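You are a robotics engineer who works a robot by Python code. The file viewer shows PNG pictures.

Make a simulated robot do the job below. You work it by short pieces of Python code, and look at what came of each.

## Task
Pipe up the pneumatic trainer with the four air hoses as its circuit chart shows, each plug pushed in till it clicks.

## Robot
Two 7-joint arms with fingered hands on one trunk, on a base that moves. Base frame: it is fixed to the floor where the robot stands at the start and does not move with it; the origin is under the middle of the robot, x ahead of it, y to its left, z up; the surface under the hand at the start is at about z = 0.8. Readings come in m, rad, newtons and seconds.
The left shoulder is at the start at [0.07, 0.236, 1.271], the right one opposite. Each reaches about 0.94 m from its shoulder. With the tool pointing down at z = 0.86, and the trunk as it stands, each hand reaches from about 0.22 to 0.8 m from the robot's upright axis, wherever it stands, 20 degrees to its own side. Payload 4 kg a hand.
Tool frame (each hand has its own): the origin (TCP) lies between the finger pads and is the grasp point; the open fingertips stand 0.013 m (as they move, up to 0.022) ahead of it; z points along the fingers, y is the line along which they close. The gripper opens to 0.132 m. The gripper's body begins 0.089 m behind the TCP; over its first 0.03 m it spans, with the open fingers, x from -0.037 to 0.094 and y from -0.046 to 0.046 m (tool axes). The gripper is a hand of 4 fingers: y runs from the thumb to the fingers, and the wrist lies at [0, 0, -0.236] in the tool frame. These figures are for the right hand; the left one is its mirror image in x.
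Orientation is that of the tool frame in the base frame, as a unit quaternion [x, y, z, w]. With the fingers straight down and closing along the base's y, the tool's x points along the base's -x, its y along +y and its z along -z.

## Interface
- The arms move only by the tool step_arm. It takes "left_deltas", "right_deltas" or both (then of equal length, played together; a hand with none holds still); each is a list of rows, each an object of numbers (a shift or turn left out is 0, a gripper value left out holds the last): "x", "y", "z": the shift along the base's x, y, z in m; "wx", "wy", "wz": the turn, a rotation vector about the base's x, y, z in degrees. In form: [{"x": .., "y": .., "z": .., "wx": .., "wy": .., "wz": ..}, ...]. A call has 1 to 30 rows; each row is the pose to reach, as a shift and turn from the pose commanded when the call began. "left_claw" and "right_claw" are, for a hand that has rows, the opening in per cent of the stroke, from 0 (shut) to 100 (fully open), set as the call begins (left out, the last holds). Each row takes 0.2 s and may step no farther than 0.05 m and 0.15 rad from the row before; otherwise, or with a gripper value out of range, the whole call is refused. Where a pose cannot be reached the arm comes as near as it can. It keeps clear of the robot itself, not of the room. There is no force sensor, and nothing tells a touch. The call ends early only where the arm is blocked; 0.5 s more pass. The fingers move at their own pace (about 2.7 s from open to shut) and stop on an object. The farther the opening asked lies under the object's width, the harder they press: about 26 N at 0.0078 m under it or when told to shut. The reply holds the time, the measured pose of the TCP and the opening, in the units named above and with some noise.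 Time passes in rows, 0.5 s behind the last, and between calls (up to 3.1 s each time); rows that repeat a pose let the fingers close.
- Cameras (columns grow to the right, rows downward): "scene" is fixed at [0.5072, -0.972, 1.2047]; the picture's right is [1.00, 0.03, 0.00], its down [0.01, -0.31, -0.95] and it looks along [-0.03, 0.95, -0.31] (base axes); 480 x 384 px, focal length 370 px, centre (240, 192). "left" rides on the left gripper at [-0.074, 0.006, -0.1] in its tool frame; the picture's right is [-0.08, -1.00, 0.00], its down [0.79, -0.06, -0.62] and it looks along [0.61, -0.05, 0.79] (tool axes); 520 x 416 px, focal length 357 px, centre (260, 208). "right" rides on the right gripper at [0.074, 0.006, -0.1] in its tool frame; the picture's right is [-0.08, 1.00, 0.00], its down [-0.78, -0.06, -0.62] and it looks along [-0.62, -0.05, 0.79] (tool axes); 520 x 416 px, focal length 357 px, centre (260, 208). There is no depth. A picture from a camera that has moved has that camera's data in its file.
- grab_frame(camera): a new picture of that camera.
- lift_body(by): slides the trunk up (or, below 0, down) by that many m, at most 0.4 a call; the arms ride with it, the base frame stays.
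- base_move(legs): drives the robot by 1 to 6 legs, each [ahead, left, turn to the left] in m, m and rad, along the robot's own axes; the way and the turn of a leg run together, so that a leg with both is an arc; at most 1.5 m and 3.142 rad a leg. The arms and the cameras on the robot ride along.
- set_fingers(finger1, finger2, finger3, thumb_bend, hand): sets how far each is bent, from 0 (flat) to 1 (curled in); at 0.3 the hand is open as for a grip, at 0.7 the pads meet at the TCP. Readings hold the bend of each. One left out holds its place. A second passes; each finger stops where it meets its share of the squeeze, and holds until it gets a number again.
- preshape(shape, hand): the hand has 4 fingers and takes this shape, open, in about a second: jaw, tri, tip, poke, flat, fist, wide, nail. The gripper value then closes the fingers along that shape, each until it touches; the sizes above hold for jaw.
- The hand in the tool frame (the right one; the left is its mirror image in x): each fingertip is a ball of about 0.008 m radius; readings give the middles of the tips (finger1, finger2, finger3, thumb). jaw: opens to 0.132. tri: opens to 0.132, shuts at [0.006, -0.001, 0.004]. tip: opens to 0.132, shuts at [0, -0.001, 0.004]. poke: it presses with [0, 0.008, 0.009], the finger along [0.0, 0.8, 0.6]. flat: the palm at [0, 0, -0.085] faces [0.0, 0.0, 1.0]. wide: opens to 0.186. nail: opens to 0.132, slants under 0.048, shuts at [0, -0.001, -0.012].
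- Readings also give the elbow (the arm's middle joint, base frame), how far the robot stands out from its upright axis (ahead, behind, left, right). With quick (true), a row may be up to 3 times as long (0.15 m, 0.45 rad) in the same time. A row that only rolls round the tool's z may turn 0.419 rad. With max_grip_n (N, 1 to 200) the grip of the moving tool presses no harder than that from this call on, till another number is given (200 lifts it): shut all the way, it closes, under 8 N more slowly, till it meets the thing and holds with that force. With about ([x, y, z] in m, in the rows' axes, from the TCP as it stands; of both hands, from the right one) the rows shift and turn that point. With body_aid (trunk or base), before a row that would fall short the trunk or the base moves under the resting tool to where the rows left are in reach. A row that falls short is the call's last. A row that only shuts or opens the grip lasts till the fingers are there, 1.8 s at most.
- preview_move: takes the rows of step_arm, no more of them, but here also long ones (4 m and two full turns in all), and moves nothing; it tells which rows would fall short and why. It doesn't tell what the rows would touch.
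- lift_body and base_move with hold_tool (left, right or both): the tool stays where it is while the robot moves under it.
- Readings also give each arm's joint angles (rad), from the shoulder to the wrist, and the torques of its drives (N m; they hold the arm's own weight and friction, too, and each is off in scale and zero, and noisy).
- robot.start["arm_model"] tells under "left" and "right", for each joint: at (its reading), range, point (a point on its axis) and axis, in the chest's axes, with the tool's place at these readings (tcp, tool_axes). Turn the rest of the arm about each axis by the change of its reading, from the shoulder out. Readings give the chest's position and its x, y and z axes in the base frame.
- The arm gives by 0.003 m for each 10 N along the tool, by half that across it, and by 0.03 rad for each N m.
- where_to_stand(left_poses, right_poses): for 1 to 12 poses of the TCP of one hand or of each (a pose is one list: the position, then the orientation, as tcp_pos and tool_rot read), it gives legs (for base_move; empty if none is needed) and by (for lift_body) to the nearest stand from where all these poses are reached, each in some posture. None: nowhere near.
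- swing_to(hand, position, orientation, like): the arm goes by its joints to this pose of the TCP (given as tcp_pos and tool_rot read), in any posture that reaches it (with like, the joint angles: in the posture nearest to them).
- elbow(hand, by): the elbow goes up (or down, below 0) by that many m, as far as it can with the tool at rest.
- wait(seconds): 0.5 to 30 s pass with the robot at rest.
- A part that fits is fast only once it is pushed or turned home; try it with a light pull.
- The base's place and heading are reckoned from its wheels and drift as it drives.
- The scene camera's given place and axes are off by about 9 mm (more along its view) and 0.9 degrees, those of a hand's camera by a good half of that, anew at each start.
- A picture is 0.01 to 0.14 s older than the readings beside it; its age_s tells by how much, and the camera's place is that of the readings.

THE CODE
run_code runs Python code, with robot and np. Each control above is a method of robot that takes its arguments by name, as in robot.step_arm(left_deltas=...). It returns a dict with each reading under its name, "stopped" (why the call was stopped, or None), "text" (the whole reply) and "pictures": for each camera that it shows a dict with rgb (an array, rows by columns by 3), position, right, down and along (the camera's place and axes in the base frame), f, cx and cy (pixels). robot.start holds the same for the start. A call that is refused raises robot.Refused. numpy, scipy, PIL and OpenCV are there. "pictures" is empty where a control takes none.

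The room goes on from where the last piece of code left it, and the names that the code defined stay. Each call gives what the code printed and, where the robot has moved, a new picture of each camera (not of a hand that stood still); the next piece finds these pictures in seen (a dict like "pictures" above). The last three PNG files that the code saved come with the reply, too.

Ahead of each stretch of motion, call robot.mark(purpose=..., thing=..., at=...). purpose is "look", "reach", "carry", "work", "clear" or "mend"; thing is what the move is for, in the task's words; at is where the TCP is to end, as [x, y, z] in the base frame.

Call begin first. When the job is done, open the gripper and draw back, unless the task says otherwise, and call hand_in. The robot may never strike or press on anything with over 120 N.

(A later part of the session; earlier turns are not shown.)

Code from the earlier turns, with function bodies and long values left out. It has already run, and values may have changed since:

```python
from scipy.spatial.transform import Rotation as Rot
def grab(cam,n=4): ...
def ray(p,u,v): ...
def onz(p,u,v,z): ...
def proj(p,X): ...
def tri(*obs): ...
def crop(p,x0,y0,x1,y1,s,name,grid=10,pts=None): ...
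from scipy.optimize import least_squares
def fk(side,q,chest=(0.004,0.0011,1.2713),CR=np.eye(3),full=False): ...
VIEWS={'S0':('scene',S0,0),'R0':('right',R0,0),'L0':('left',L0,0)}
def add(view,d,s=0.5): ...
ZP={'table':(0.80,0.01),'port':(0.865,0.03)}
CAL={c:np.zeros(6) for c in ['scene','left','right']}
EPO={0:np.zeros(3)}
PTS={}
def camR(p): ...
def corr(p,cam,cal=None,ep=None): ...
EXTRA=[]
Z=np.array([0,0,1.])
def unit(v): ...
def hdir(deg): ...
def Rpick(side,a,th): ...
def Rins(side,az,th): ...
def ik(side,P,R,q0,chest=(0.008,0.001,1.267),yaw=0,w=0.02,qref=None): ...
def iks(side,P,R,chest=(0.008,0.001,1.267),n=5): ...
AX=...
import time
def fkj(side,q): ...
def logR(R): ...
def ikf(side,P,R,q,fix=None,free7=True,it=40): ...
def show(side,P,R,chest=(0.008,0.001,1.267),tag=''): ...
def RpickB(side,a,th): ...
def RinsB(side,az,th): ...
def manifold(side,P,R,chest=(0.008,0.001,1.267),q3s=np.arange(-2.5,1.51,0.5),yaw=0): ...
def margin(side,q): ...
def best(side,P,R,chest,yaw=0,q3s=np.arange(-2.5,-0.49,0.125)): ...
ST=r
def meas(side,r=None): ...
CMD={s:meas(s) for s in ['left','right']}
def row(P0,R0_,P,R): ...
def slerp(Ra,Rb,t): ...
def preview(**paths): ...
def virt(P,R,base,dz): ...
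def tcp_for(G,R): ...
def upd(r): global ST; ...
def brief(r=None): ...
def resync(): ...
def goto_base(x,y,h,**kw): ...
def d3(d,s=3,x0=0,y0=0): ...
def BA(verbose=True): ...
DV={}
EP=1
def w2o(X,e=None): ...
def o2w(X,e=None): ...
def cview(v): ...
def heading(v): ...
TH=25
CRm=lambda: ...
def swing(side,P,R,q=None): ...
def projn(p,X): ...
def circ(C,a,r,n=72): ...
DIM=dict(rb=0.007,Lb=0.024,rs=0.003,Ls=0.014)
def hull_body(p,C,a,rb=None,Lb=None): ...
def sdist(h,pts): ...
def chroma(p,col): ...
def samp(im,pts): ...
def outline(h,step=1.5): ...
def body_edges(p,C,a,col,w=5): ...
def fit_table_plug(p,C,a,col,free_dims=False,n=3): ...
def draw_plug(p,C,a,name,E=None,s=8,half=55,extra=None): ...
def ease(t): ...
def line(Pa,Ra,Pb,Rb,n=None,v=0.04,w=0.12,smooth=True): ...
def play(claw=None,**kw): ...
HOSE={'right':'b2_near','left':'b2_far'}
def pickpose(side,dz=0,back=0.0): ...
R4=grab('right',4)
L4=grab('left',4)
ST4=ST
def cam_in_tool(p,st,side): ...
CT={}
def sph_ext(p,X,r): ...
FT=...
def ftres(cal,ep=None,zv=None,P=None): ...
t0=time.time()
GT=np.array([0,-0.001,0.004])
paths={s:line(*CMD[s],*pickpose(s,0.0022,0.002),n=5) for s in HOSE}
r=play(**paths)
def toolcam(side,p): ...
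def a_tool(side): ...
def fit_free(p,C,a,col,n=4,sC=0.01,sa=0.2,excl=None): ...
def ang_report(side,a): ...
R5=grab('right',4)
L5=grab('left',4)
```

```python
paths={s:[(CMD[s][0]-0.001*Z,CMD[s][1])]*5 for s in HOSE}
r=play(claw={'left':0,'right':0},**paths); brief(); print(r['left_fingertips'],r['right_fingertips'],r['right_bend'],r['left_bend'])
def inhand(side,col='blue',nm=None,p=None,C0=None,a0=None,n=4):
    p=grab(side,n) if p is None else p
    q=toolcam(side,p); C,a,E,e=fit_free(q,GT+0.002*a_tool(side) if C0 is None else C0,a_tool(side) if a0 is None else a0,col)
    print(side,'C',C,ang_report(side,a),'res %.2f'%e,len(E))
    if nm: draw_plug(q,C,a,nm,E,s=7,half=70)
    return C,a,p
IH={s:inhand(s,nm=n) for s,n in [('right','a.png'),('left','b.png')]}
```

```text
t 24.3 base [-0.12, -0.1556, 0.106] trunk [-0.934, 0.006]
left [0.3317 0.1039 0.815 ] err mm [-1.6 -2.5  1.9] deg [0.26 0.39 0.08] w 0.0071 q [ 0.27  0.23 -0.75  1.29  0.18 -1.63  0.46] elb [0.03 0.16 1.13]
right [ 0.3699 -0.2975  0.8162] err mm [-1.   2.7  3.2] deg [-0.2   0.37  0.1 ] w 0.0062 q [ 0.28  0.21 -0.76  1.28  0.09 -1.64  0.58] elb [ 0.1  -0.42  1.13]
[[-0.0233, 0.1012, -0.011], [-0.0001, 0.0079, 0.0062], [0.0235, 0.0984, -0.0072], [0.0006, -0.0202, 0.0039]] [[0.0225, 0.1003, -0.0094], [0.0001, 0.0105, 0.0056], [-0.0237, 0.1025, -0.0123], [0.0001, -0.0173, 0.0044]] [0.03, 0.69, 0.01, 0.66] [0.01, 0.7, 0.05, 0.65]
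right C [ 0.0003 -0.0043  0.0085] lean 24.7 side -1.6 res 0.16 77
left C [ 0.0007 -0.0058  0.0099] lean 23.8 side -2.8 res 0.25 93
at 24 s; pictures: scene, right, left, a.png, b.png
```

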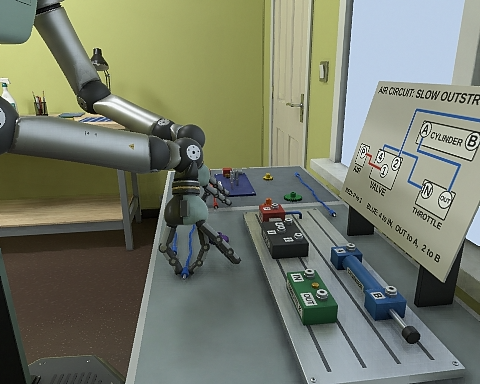

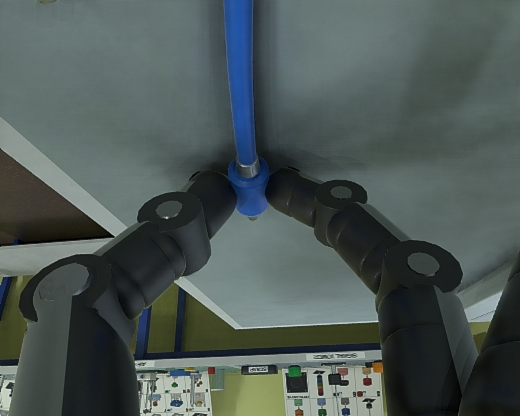

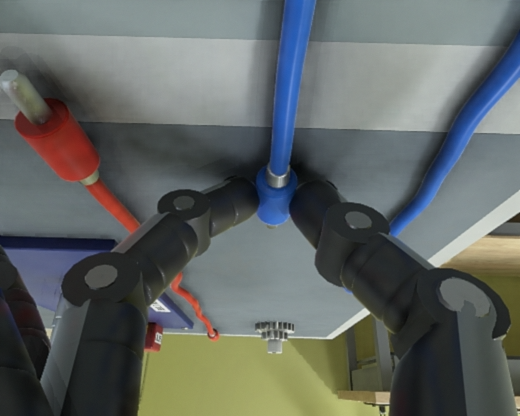

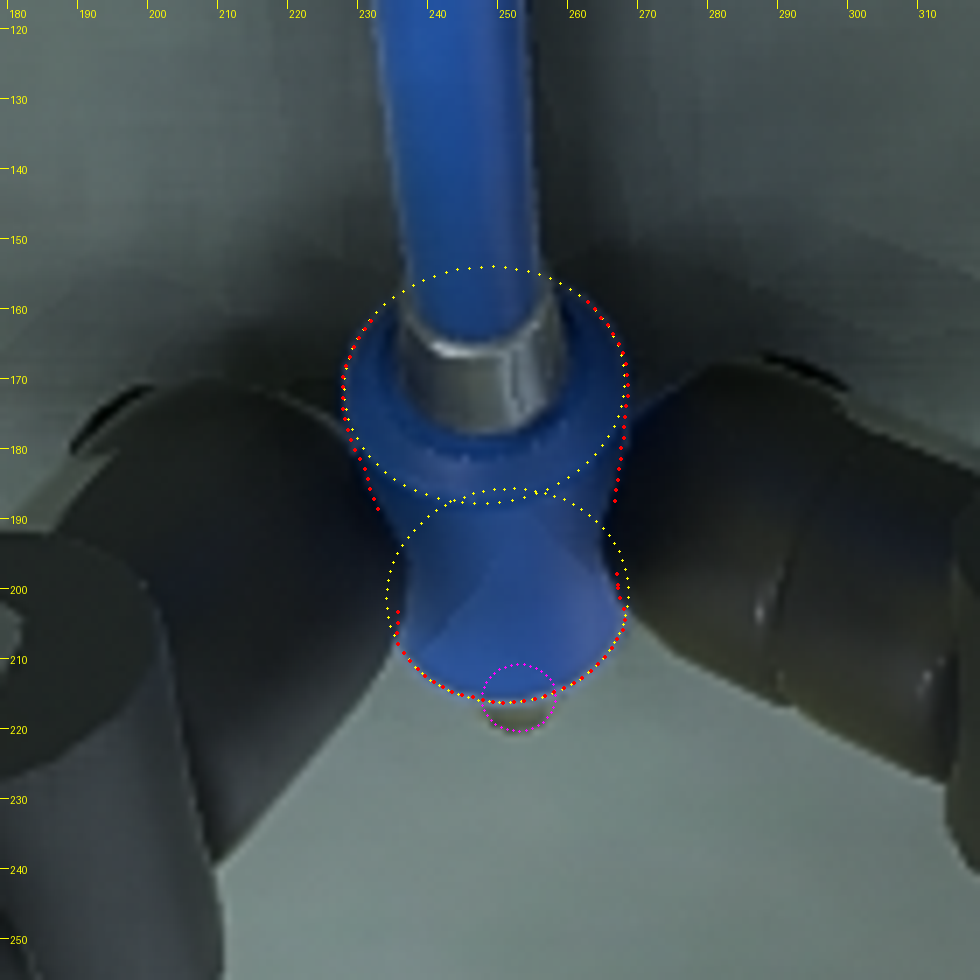

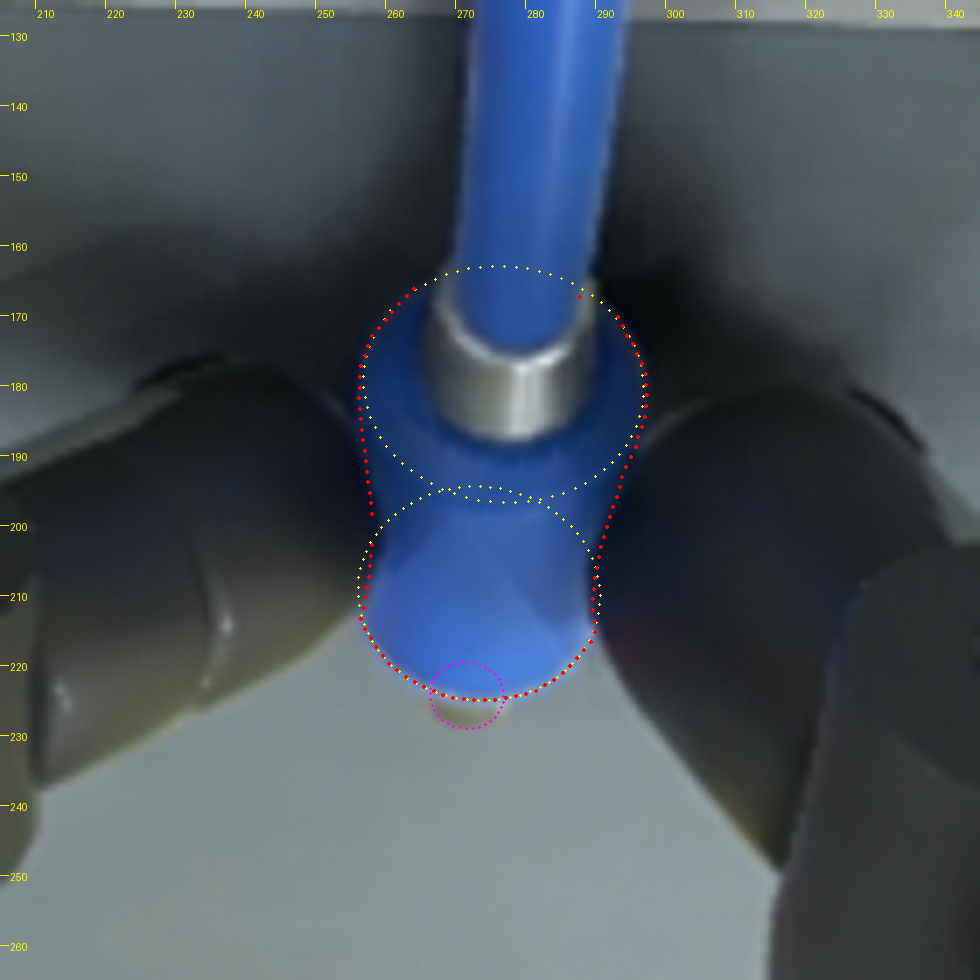

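```python
BA_=heading(PTS['scr2']-PTS['scr1']),heading(PTS['scr1']-PTS['scr3'])-90; print(BA_)
PSI=9.0; U_=hdir(PSI);V_=hdir(PSI+90)
def ds(X): return np.array([X@U_,X@V_,X[2]])
def xy(d,s,z=0): return U_*d+V_*s+Z*z
for k in ['P','4','1','2','IN','OUT','A','B','chartLL','chartLR','b1_far','b1_near','red_far','red_near','b3_far','b3_near','purpleH','greenH','orange','silverH']: print(k,ds(PTS[k]))
print('corner',ds(onz(cview('R3'),237,276,0.801)),ds(onz(cview('L3'),329,291,0.801)))
def ins_pose(side,port,azrel,h,C=None,a=None):
    R=Rins(side,PSI+azrel-np.degrees(EPO[EP][2]),TH)
    if a is not None:
        aw=R@a; R=Rot.from_rotvec(np.cross(aw,-Z)).as_matrix()@R
    C=GT if C is None else C
    return w2o(PTS[port])+Z*h-R@C,R
for d,s_ in [(0.0,-0.35),(0.03,-0.4),(0.0,-0.45)]:
    b=xy(d,s_,1.455)
    for side,port,az in [('left','A',-20),('right','OUT',15)]:
        P,R=ins_pose(side,port,az,0.012); print(d,s_,side)
        for q,e in manifold(side,P,R,b,q3s=[-1.25,-0.75,-0.25],yaw=np.radians(PSI)): print('    ',q.round(2),e.round(2))
```

```text
(np.float64(9.141554801454753), np.float64(9.12435969516116))
P [ 0.5538 -0.1327  0.8607]
4 [ 0.5628 -0.2397  0.8607]
1 [ 0.5347 -0.2828  0.8607]
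2 [ 0.563  -0.3261  0.8607]
IN [ 0.5392 -0.4797  0.8608]
OUT [ 0.5395 -0.5458  0.8608]
A [ 0.654  -0.3926  0.8608]
B [ 0.6537 -0.5525  0.8607]
chartLL [ 0.7184 -0.1619  0.8872]
chartLR [ 0.7198 -0.5829  0.8852]
b1_far [0.2847 0.1592 0.8082]
b1_near [ 0.2887 -0.258   0.8082]
red_far [0.4032 0.4459 0.8082]
red_near [0.4043 0.0292 0.8082]
b3_far [0.7475 0.3337 0.8082]
b3_near [ 0.7351 -0.0852  0.8082]
purpleH [ 0.3957 -0.2081  0.8215]
greenH [0.6594 0.0709 0.8224]
orange [ 0.5629 -0.0055  0.832 ]
silverH [0.3245 0.3877 0.8317]
corner [ 0.2394 -0.7538  0.801 ] [0.2324 0.5035 0.801 ]
0.0 -0.35 left
     [ 0.46  0.13 -1.25  0.97  0.45 -0.27  2.32] [ 0.24 -0.06  1.15]
     [ 0.26 -0.01 -0.75  1.    0.26 -0.14  1.86] [ 0.2  -0.11  1.13]
     [ 0.14 -0.23 -0.25  1.01  0.02 -0.08  1.38] [ 0.17 -0.18  1.13]
0.0 -0.35 right
     [ 0.2   0.74 -1.25  1.51  0.61 -0.24  2.41] [ 0.25 -0.77  1.19]
     [-0.08  0.59 -0.75  1.54  0.34 -0.13  2.14] [ 0.18 -0.74  1.15]
     [-0.26  0.29 -0.25  1.55 -0.03 -0.09  1.79] [ 0.12 -0.67  1.12]
0.03 -0.4 left
     [ 0.39  0.29 -1.25  1.18  0.47 -0.29  2.31] [ 0.25 -0.05  1.14]
     [ 0.16  0.14 -0.75  1.2   0.25 -0.17  1.89] [ 0.19 -0.11  1.12]
     [ 0.02 -0.12 -0.25  1.21 -0.04 -0.13  1.43] [ 0.16 -0.19  1.11]
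0.03 -0.4 right
     [ 0.13  0.66 -1.25  1.56  0.68 -0.28  2.28] [ 0.27 -0.79  1.17]
     [-0.15  0.5  -0.75  1.59  0.4  -0.16  2.01] [ 0.19 -0.76  1.14]
     [-0.34  0.17 -0.25  1.61 -0.   -0.1   1.65] [ 0.12 -0.68  1.12]
0.0 -0.45 left
     [ 0.45  0.37 -1.25  1.14  0.4  -0.24  2.4 ] [ 0.24 -0.08  1.16]
     [ 0.23  0.23 -0.75  1.16  0.18 -0.14  2.  ] [ 0.19 -0.13  1.13]
     [ 0.09 -0.02 -0.25  1.17 -0.1  -0.13  1.55] [ 0.16 -0.21  1.11]
0.0 -0.45 right
     [ 0.2   0.53 -1.25  1.48  0.66 -0.33  2.25] [ 0.27 -0.8   1.15]
     [-0.08  0.36 -0.75  1.51  0.38 -0.19  1.93] [ 0.18 -0.77  1.12]
     [-0.26  0.03 -0.25  1.52  0.01 -0.13  1.54] [ 0.11 -0.68  1.11]
at 24 s; pictures: none, as the robot has not moved
```

```python
PSI=9.13; U_=hdir(PSI);V_=hdir(PSI+90)
def rel(dx,dy,z):
    bx,by,bh=ST['robot x, y, heading']; return np.array([bx,by,0])+Rot.from_rotvec([0,0,bh]).apply([dx,dy,0])+Z*z
def carry_path(side,Pend,Rend,N=22):
    P0,R0_=CMD[side]; out=[]
    for i in range(1,N+1):
        t=i/N; zf=ease(min(1,t/0.8))*0.75+0.25*min(1,t/0.8); rho=np.clip((t-0.12)/0.88,0,1); rho=0.35*rho+0.65*ease(rho)
        hf=0.04*min(1,t/0.12)+0.96*rho
        P=P0+(Pend-P0)*np.array([hf,hf,zf]); out.append((P,slerp(R0_,Rend,rho)))
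    return out
bh=np.degrees(ST['robot x, y, heading'][2])
paths={'left':carry_path('left',rel(0.57,0.05,0.99),Rins('left',bh-20,TH)),'right':carry_path('right',rel(0.49,-0.17,0.99),Rins('right',bh+15,TH))}
x=preview(**paths); print(x['text'])
if 'every row' in x['text']:
    robot.mark(purpose='carry',thing='blue hose to A and OUT',at=paths['right'][-1][0].tolist())
    r=play(**paths); brief()
    IH={s:inhand(s,nm=n) for s,n in [('right','a.png'),('left','b.png')]}
```

```text
every row is in reach
left fingertips at the last pose, as now bent (base frame): [[0.466, 0.052, 1.015], [0.449, -0.039, 0.987], [0.449, 0.054, 0.973], [0.44, -0.066, 0.988]]
right fingertips at the last pose, as now bent (base frame): [[0.422, -0.366, 1.015], [0.394, -0.28, 0.987], [0.403, -0.375, 0.974], [0.383, -0.256, 0.988]]
t 30.8 base [-0.1199, -0.1556, 0.106] trunk [-0.934, 0.006]
left [ 0.4415 -0.0449  0.9907] err mm [-0.   0.7  0.7] deg [-0.02  0.09  0.29] w 0.0 q [-0.26 -0.14 -0.16  1.82 -0.14 -0.48  1.38] elb [-0.12  0.02  1.12]
right [ 0.3847 -0.273   0.9906] err mm [-0.5 -0.2  0.6] deg [-0.13  0.15  0.31] w 0.0002 q [-0.49 -0.15  0.16  2.04 -0.44 -0.42  1.49] elb [-0.17 -0.35  1.14]
Traceback (most recent call last):
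  File "code25", line 6, in inhand
    q=toolcam(side,p); C,a,E,e=fit_free(q,GT+0.002*a_tool(side) if C0 is None else C0,a_tool(side) if a0 is None else a0,col)
                               ~~~~~~~~^^^^^^^^^^^^^^^^^^^^^^^^^^^^^^^^^^^^^^^^^^^^^^^^^^^^^^^^^^^^^^^^^^^^^^^^^^^^^^^^^^^^^^
  File "code24", line 12, in fit_free
    s=least_squares(f,x,x_scale=[.001,.001,.001,.02,.02],loss='cauchy',f_scale=0.4 if it>1 else 2); x=s.x
  File "code24", line 11, in <lambda>
    f=lambda x:np.r_[sdist(hull_body(p,*mk(x)),E),x[:3]/sC*0.3,x[3:]/sa*0.3]
                     ~~~~~^^^^^^^^^^^^^^^^^^^^^^^
  File "code19", line 13, in sdist
    def sdist(h,pts): return (pts@h.equations[:,:2].T+h.equations[:,2]).max(1)
                              ~~~^~~~~~~~~~~~~~~~~~~~
ValueError: matmul: Input operand 1 has a mismatch in its core dimension 0, with gufunc signature (n?,k),(k,m?)->(n?,m?) (size 2 is different from 0)
at 31 s; pictures: scene, right, left
```

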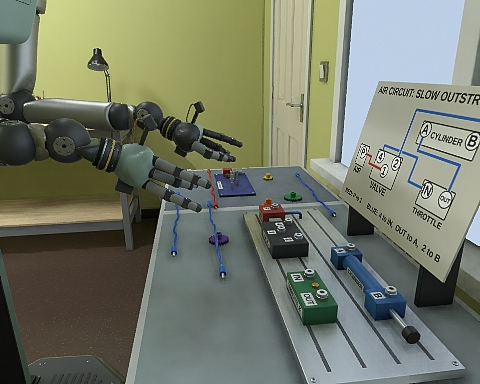

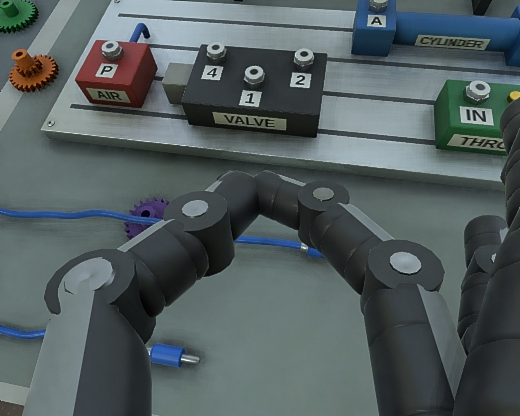

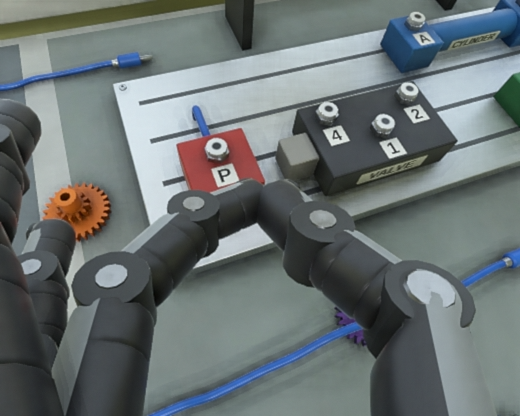

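```python
R6=grab('right',4);L6=grab('left',4);S6=grab('scene',6); ST6=ST
print(ST['left_fingertips'],ST['right_fingertips'])
crop(S6,150,160,300,300,8,'a.png'); crop(R6,0,0,520,380,3,'b.png',20); crop(L6,0,0,520,416,3,'c.png',20)
```

```text
[[-0.0233, 0.0774, 0.0043], [-0.0003, 0.0034, 0.0047], [0.0235, 0.0769, 0.0038], [-0.0002, -0.0062, 0.0035]] [[0.0218, 0.0825, 0.0017], [0.0001, 0.0029, 0.0053], [-0.0232, 0.0849, 0.0021], [0.0, -0.008, 0.0031]]
at 31 s; pictures: a.png, b.png, c.png
```

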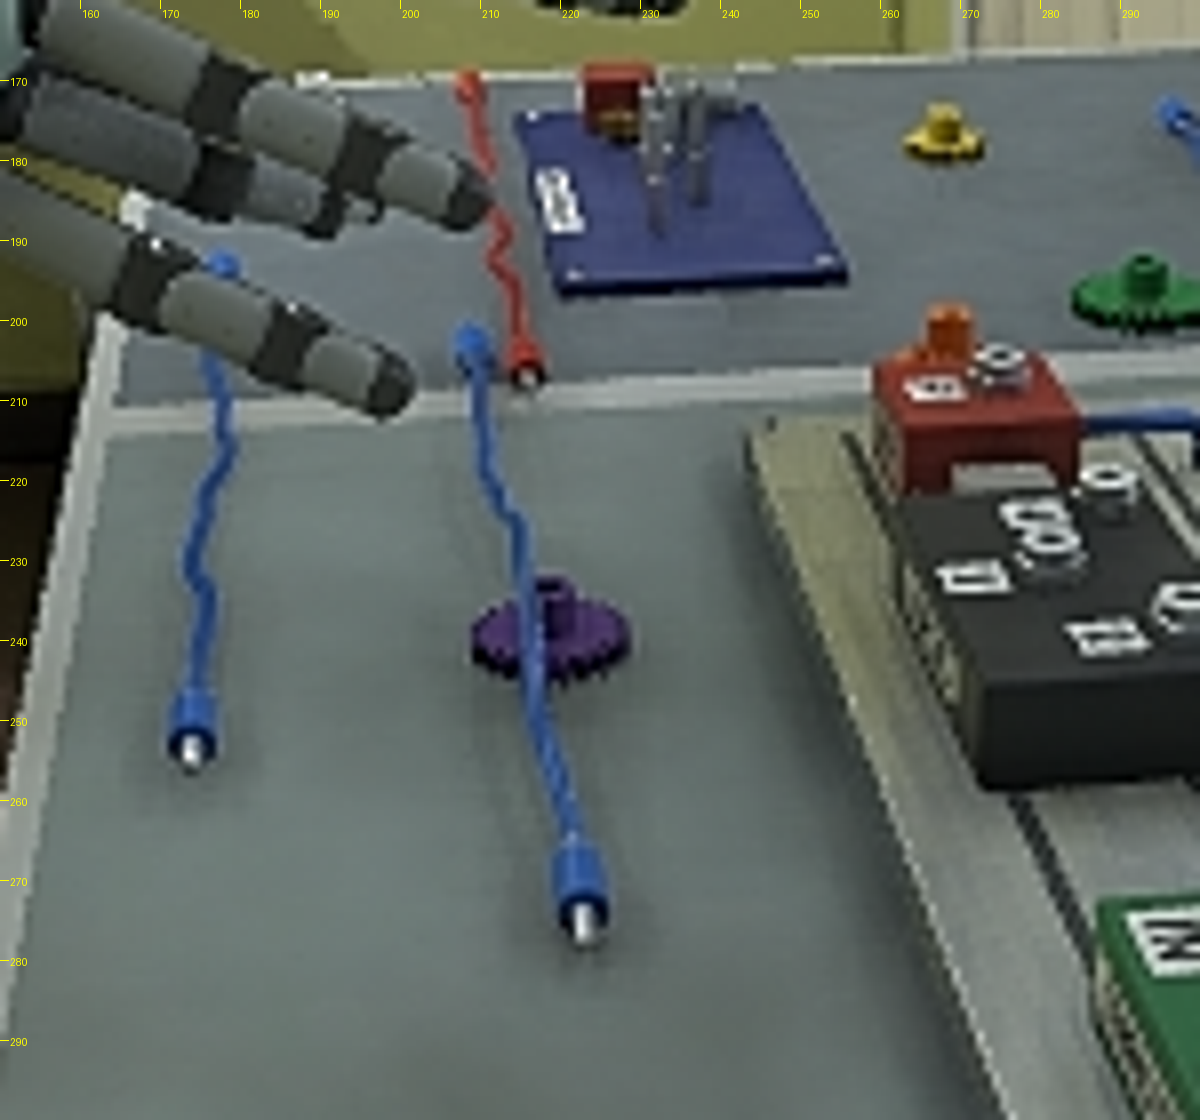

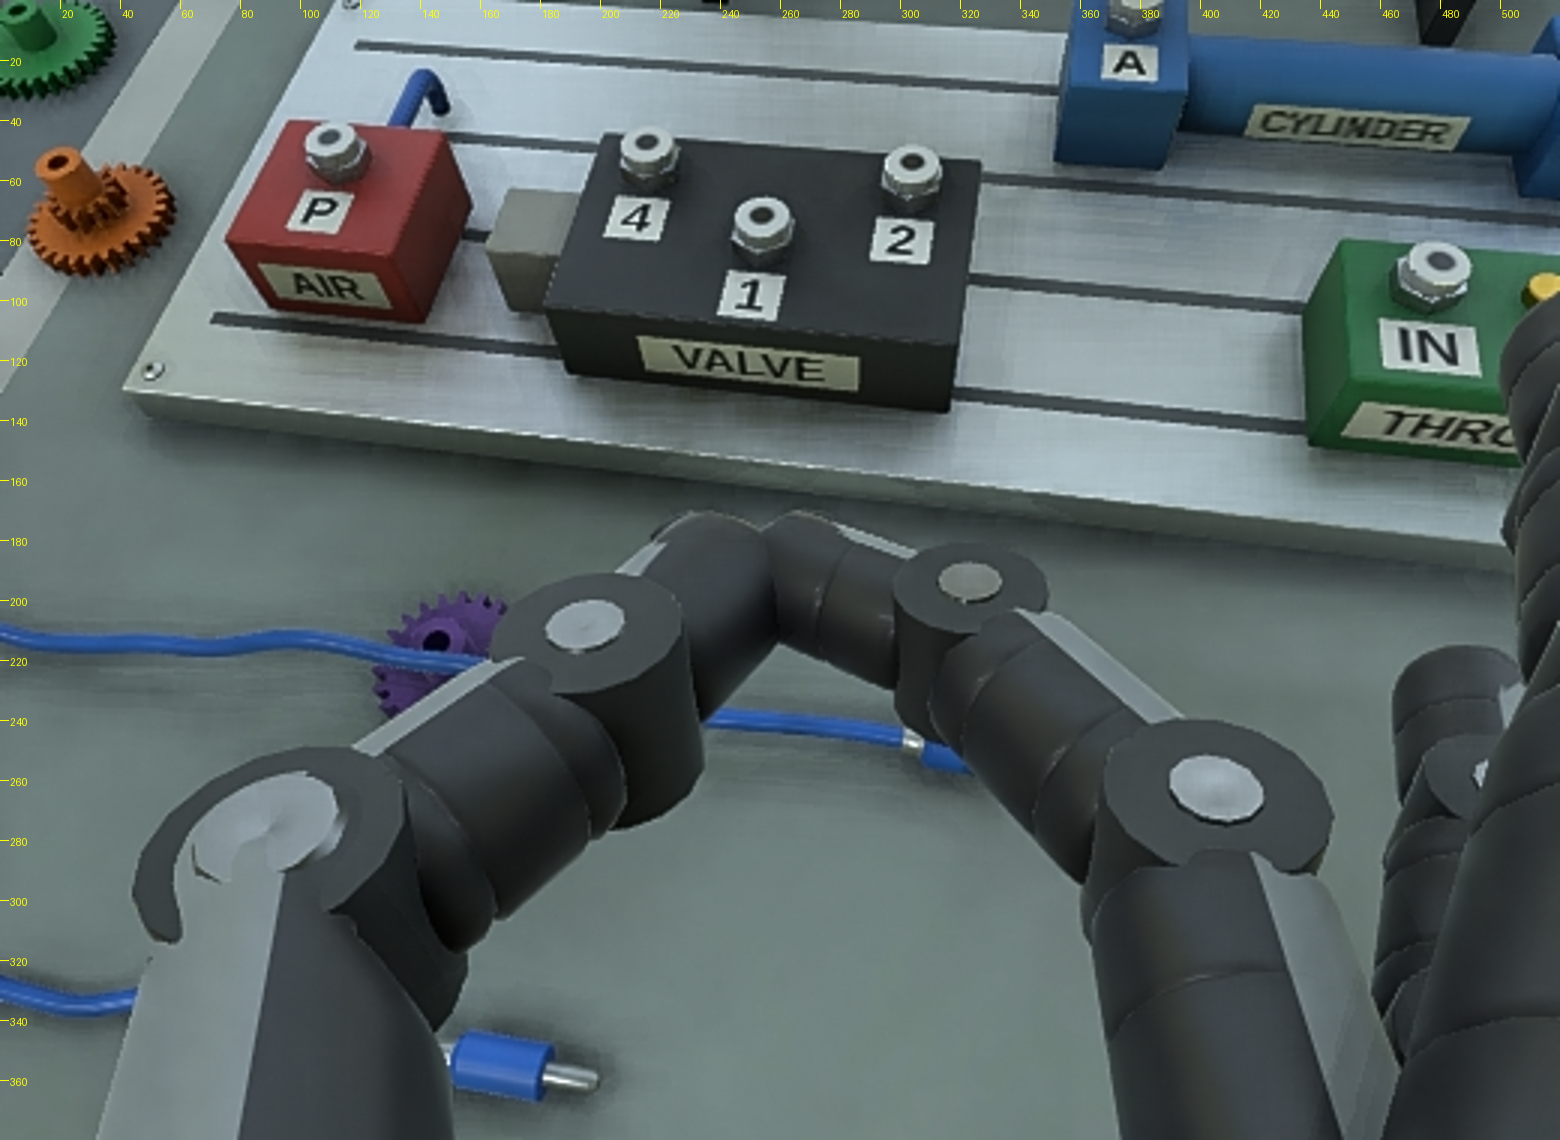

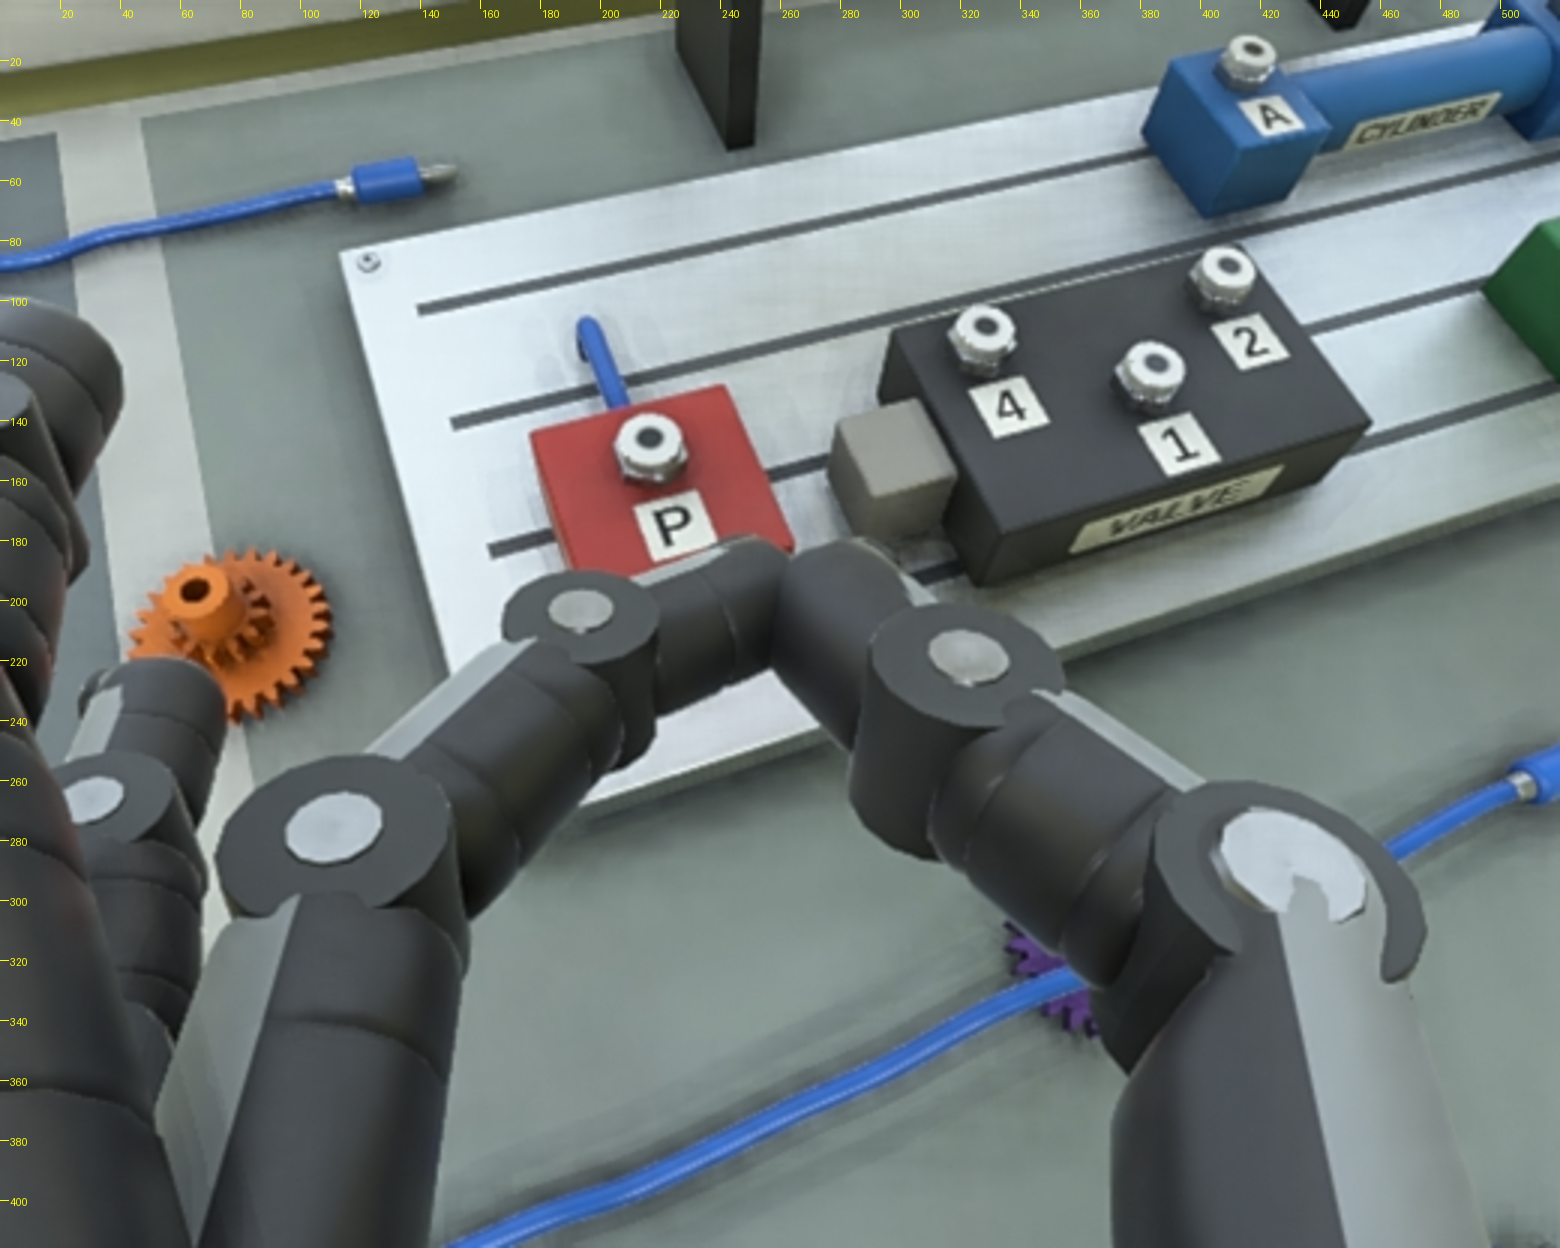

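```python
VIEWS.update(R6=('right',R6,1),L6=('left',L6,1))
add('R6',d3({'P':(329,141),'4':(647,143),'1':(762,215),'2':(913,162),'IN':(1441,262),'orange':(58,162),'scr1':(152,370),'purpleH':(437,641),'greenH':(18,11),'b1_near':(503,1066)}),0.4)
add('L6',d3({'P':(650,438),'4':(987,326),'1':(1156,364),'2':(1229,267),'A':(1253,49),'orange':(195,590),'scr2':(368,262),'b3_near':(388,180)}),0.4)
s=BA()
Sc=cview('S0')
print(onz(Sc,208.8,203,0.808),onz(Sc,222.6,270.5,0.808),PTS['red_near'],onz(cview('R6'),304.3,247.5,0.808),onz(cview('L6'),507.5,261.7,0.808))
robot.mark(purpose='mend',thing='blue hose plugs',at=[0.445,-0.305,0.815])
r=upd(robot.preshape(shape='nail',hand='right')); r=upd(robot.preshape(shape='nail',hand='left')); print(r['text'])
```

```text
rms 0.35 z {'table': (0.8011, 0.0008), 'port': (0.8607, 0.0009)}
scene [-0.0079 -0.0025  0.0097 -0.0039  0.0031 -0.0023] sd [0.0019 0.0023 0.0029 0.0025 0.0021 0.0027]
left [ 0.0044 -0.001  -0.0021  0.0002 -0.0037  0.0026] sd [0.0021 0.0021 0.0019 0.0005 0.0004 0.0006]
right [-0.003   0.0126  0.002  -0.0022 -0.0014  0.0008] sd [0.0019 0.0018 0.0018 0.0005 0.0004 0.0007]
{0: array([0., 0., 0.]), 1: array([-0.0001, -0.0009,  0.0016])}
[0.3717 0.1119 0.808 ] [ 0.4447 -0.2985  0.808 ] [0.3949 0.092  0.8081] [ 0.4413 -0.2842  0.808 ] [ 0.4421 -0.287   0.808 ]
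time_s: 32.6
left_tcp_pos: [0.4417, -0.045, 0.9906]
left_tool_rot: [0.1, 0.837, -0.065, 0.533]
left_gripper_width: 0.1317
left_shape: nail
left_bend: [0.04, 0.33, 0.04, 0.31]
left_fingertips: [[-0.0232, 0.1002, -0.0104], [0.0002, 0.0689, 0.0068], [0.0227, 0.1001, -0.0101], [0.001, -0.0692, 0.0072]]
left_joint angles: [-0.255, -0.145, -0.155, 1.819, -0.141, -0.483, 1.379]
left_joint torques: [9.42, -4.92, -1.43, 12.25, -0.26, 1.17, -0.14]
left_elbow: [-0.1243, 0.0248, 1.1154]
right_tcp_pos: [0.3851, -0.273, 0.9907]
right_tool_rot: [0.83, 0.157, 0.527, -0.099]
right_gripper_width: 0.1313
right_shape: nail
right_bend: [0.02, 0.3, 0.02, 0.3]
right_fingertips: [[0.0222, 0.1018, -0.0116], [0.0006, 0.0731, 0.0064], [-0.0235, 0.1004, -0.0097], [-0.0001, -0.0743, 0.0041]]
right_joint angles: [-0.492, -0.148, 0.157, 2.037, -0.443, -0.424, 1.492]
right_joint torques: [1.86, -1.23, -1.98, 9.56, -0.21, 0.87, 0.15]
right_elbow: [-0.1667, -0.3479, 1.1375]
trunk travel left (down, up): [-0.934, 0.006]
robot x, y, heading: [-0.1199, -0.1556, 0.106]
stands out: [0.616, 0.288, 0.3, 0.301]
chest position: [-0.1201, -0.1537, 1.4543]
chest axes: [[0.9948, 0.1018, -0.0012], [-0.1018, 0.9948, 0.0003], [0.0012, -0.0001, 1.0]]
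at 33 s; pictures: scene, right, left
```

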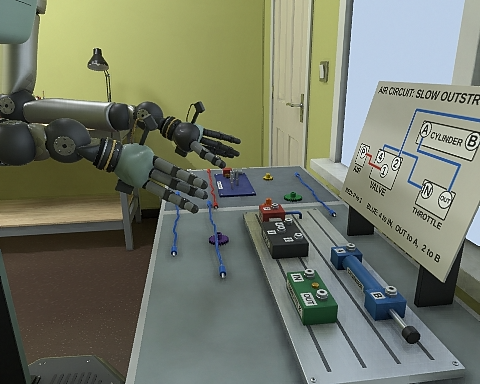

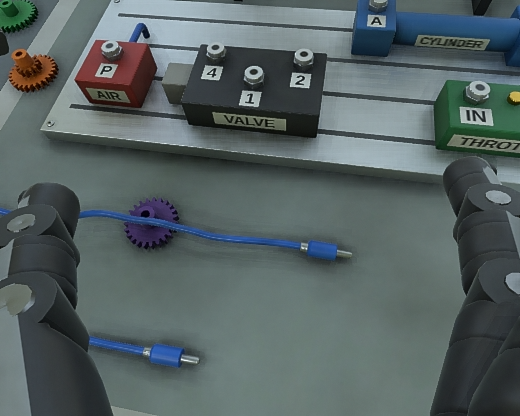

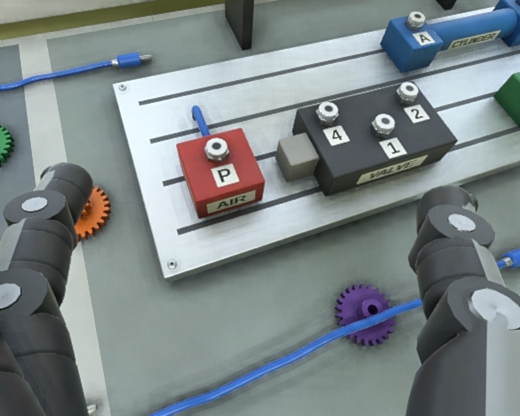

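```python
R7=grab('right',4); VIEWS['R7']=('right',R7,1); DV['R7']=DV['R6']
C,a,d,E,e=fit_table_plug(cview('R7'),onz(cview('R7'),322,250.5,0.808),hdir(-80),'blue',False,4); print(C,heading(a),e)
PTS['b2n']=C; AX['b2n']=a; PTS['b2f']=np.array([0.3717,0.1119,0.808]); AX['b2f']=hdir(96)
HOSE={'right':'b2n','left':'b2f'}
GT=np.array([0,-0.002,-0.010])
def arc_path(side,Pb,Rb,N=20,lift=0.0):
    P0,R0_=CMD[side]; out=[]
    for i in range(1,N+1):
        t=i/N; h=0.3*t+0.7*ease(t); zf=ease(t)**1.5 if Pb[2]<P0[2] else h
        out.append((P0+(Pb-P0)*np.array([h,h,zf])+Z*lift*np.sin(np.pi*t),slerp(R0_,Rb,h)))
    return out
paths={'right':arc_path('right',*pickpose('right',0.035),N=20),'left':arc_path('left',*pickpose('left',0.07),N=20)}
x=preview(**paths); print(x['text'])
if 'every row' in x['text']:
    r=play(claw={'left':20,'right':20},**paths); brief(); print(r['left_fingertips'],r['right_fingertips'])
    R8=grab('right',4); L8=grab('left',4); ST8=ST; crop(R8,100,60,420,320,4,'a.png',20)
```

```text
[ 0.4441 -0.2999  0.808 ] -82.04290005308812 0.20707783964030568
every row is in reach
left fingertips at the last pose, as now bent (base frame): [[0.476, 0.102, 0.868], [0.442, 0.126, 0.863], [0.471, 0.143, 0.888], [0.305, 0.112, 0.863]]
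right fingertips at the last pose, as now bent (base frame): [[0.544, -0.264, 0.835], [0.519, -0.296, 0.828], [0.549, -0.306, 0.853], [0.372, -0.316, 0.83]]
t 37.3 base [-0.1199, -0.1555, 0.108] trunk [-0.934, 0.006]
left [0.3744 0.1178 0.869 ] err mm [0.9 1.2 0.1] deg [ 0.29 -0.25  0.18] w 0.0274 q [ 0.36  0.17 -0.45  1.27 -0.76 -1.74  1.12] elb [0.07 0.15 1.14]
right [ 0.4457 -0.3041  0.8331] err mm [-0.5 -0.4 -0.8] deg [-0.22  0.03 -0.15] w 0.0257 q [ 0.52  0.16 -0.64  0.99 -0.75 -1.54  1.19] elb [ 0.17 -0.4   1.17]
[[-0.0227, 0.1018, -0.0135], [-0.0009, 0.0221, -0.0109], [0.0226, 0.1019, -0.0127], [-0.0007, -0.023, -0.0125]] [[0.0233, 0.098, -0.0081], [0.0005, 0.021, -0.0109], [-0.023, 0.1004, -0.0092], [-0.0001, -0.0235, -0.012]]
at 37 s; pictures: scene, right, left, a.png
```

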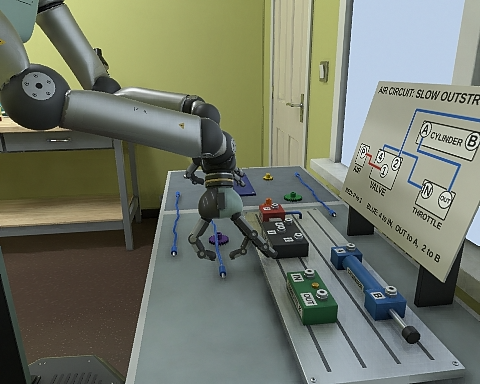

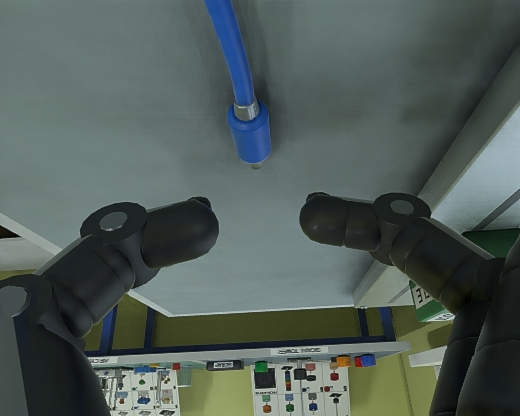

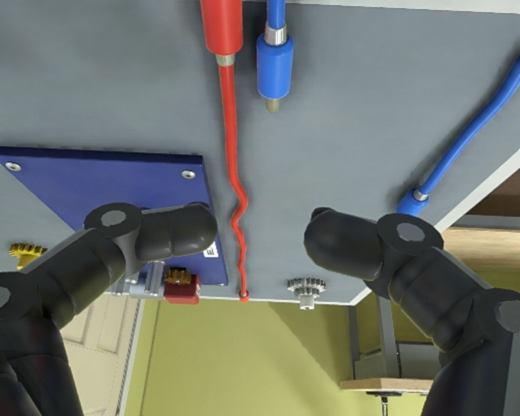

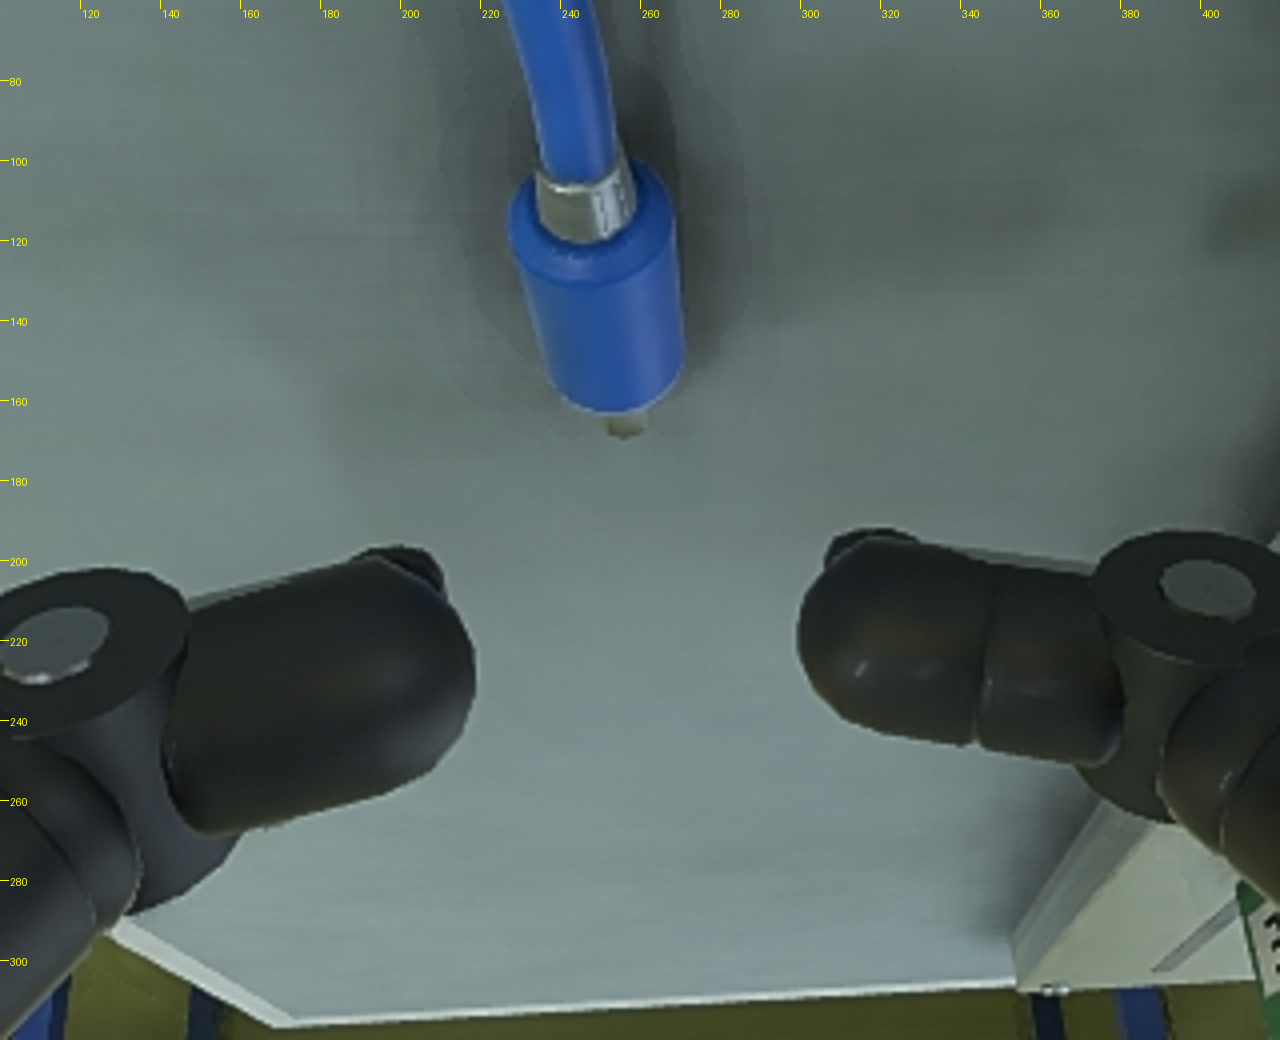

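```python
r=upd(robot.set_fingers(finger1=1.0,finger2=0.6,finger3=1.0,thumb_bend=0.6,hand='left'))
print(r['left_fingertips'],r['left_bend'],r['left_gripper_width'],r['left_shape'])
L9=grab('left',2); crop(L9,0,0,520,416,2,'a.png',20)
```

```text
[[-0.0229, 0.0522, 0.0107], [0.0, 0.018, -0.0003], [0.0229, 0.0522, 0.0109], [0.0006, -0.0186, -0.0007]] [0.43, 0.66, 0.43, 0.6] 0.0602 fingers
at 39 s; pictures: scene, left, a.png
```

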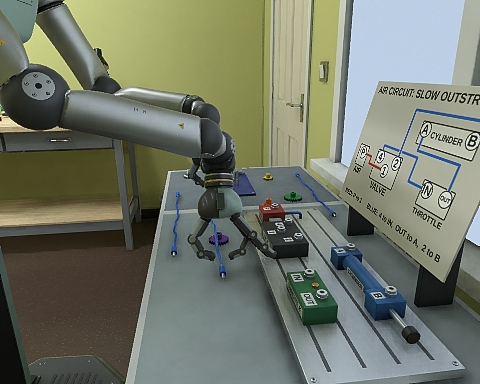

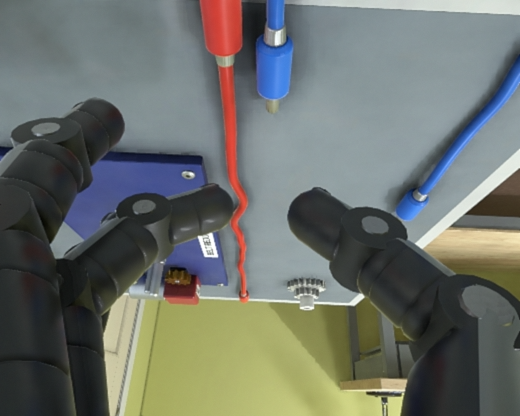

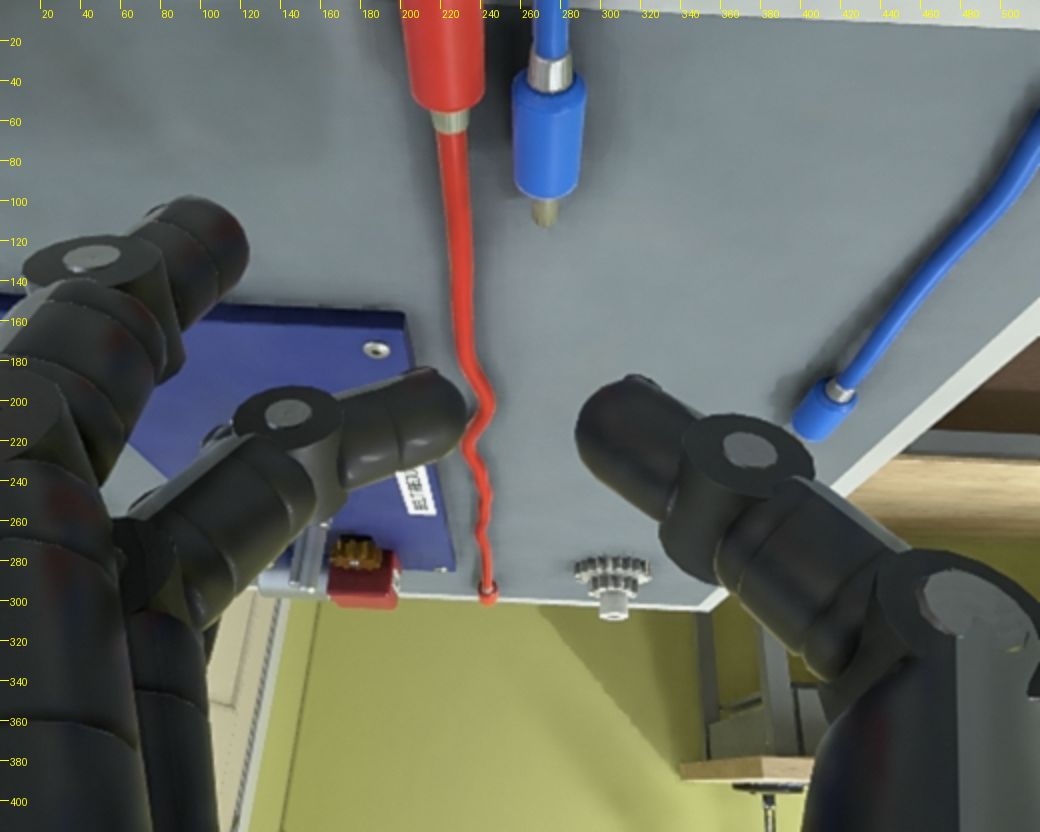

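```python
r=upd(robot.wait(seconds=1.0))
print(r['time_s'],r['left_fingertips'],r['left_bend'],r['left_gripper_width'],r['left_shape'])
L9=grab('left',2); crop(L9,0,0,520,416,2,'a.png',20)
```

```text
39.6 [[-0.0229, 0.0031, 0.0027], [0.0001, 0.0242, 0.0047], [0.023, 0.0031, 0.0029], [0.0002, -0.0259, 0.0035]] [0.72, 0.6, 0.72, 0.6] 0.0226 fingers
at 40 s; pictures: scene, left, a.png
```

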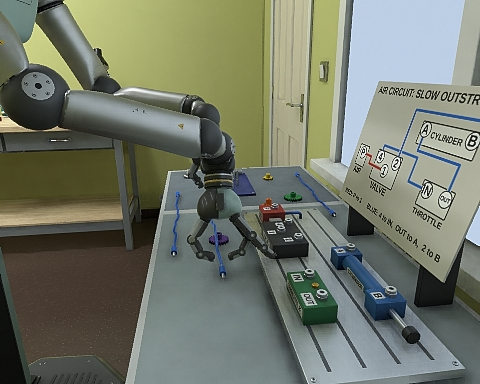

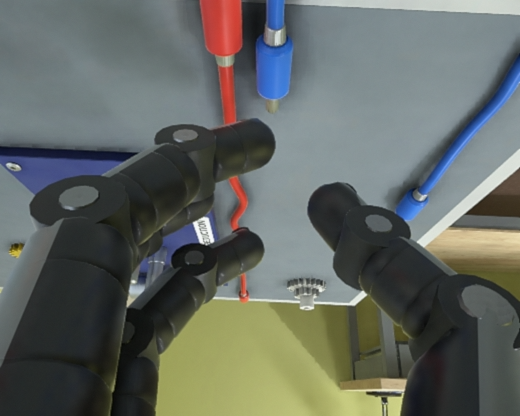

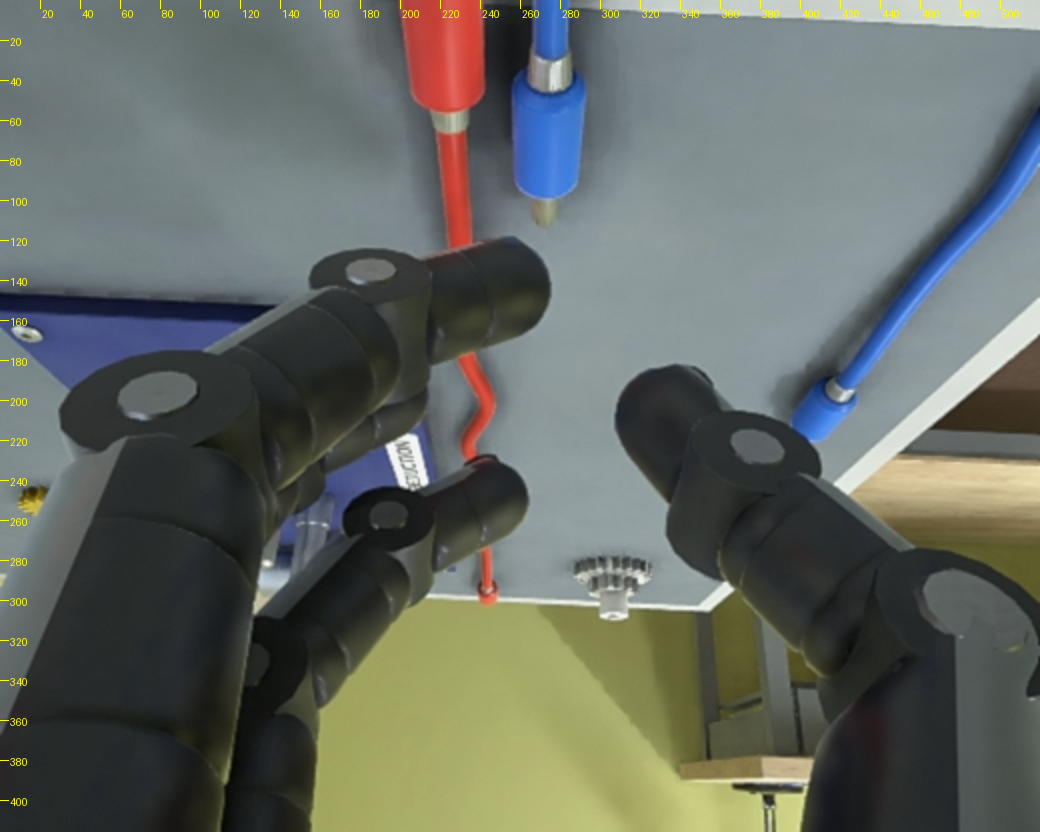

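```python
r=upd(robot.wait(seconds=1.2))
print(r['time_s'],r['left_fingertips'],r['left_bend'],r['left_gripper_width'],r['left_shape'])
L9=grab('left',2); crop(L9,0,0,520,416,2,'a.png',20)
```

```text
40.8 [[-0.0233, -0.0202, -0.0204], [0.0001, 0.0242, 0.0047], [0.0235, -0.0205, -0.0182], [0.0002, -0.0259, 0.0035]] [0.88, 0.6, 0.87, 0.6] 0.0182 fingers
at 41 s; pictures: scene, left, a.png
```

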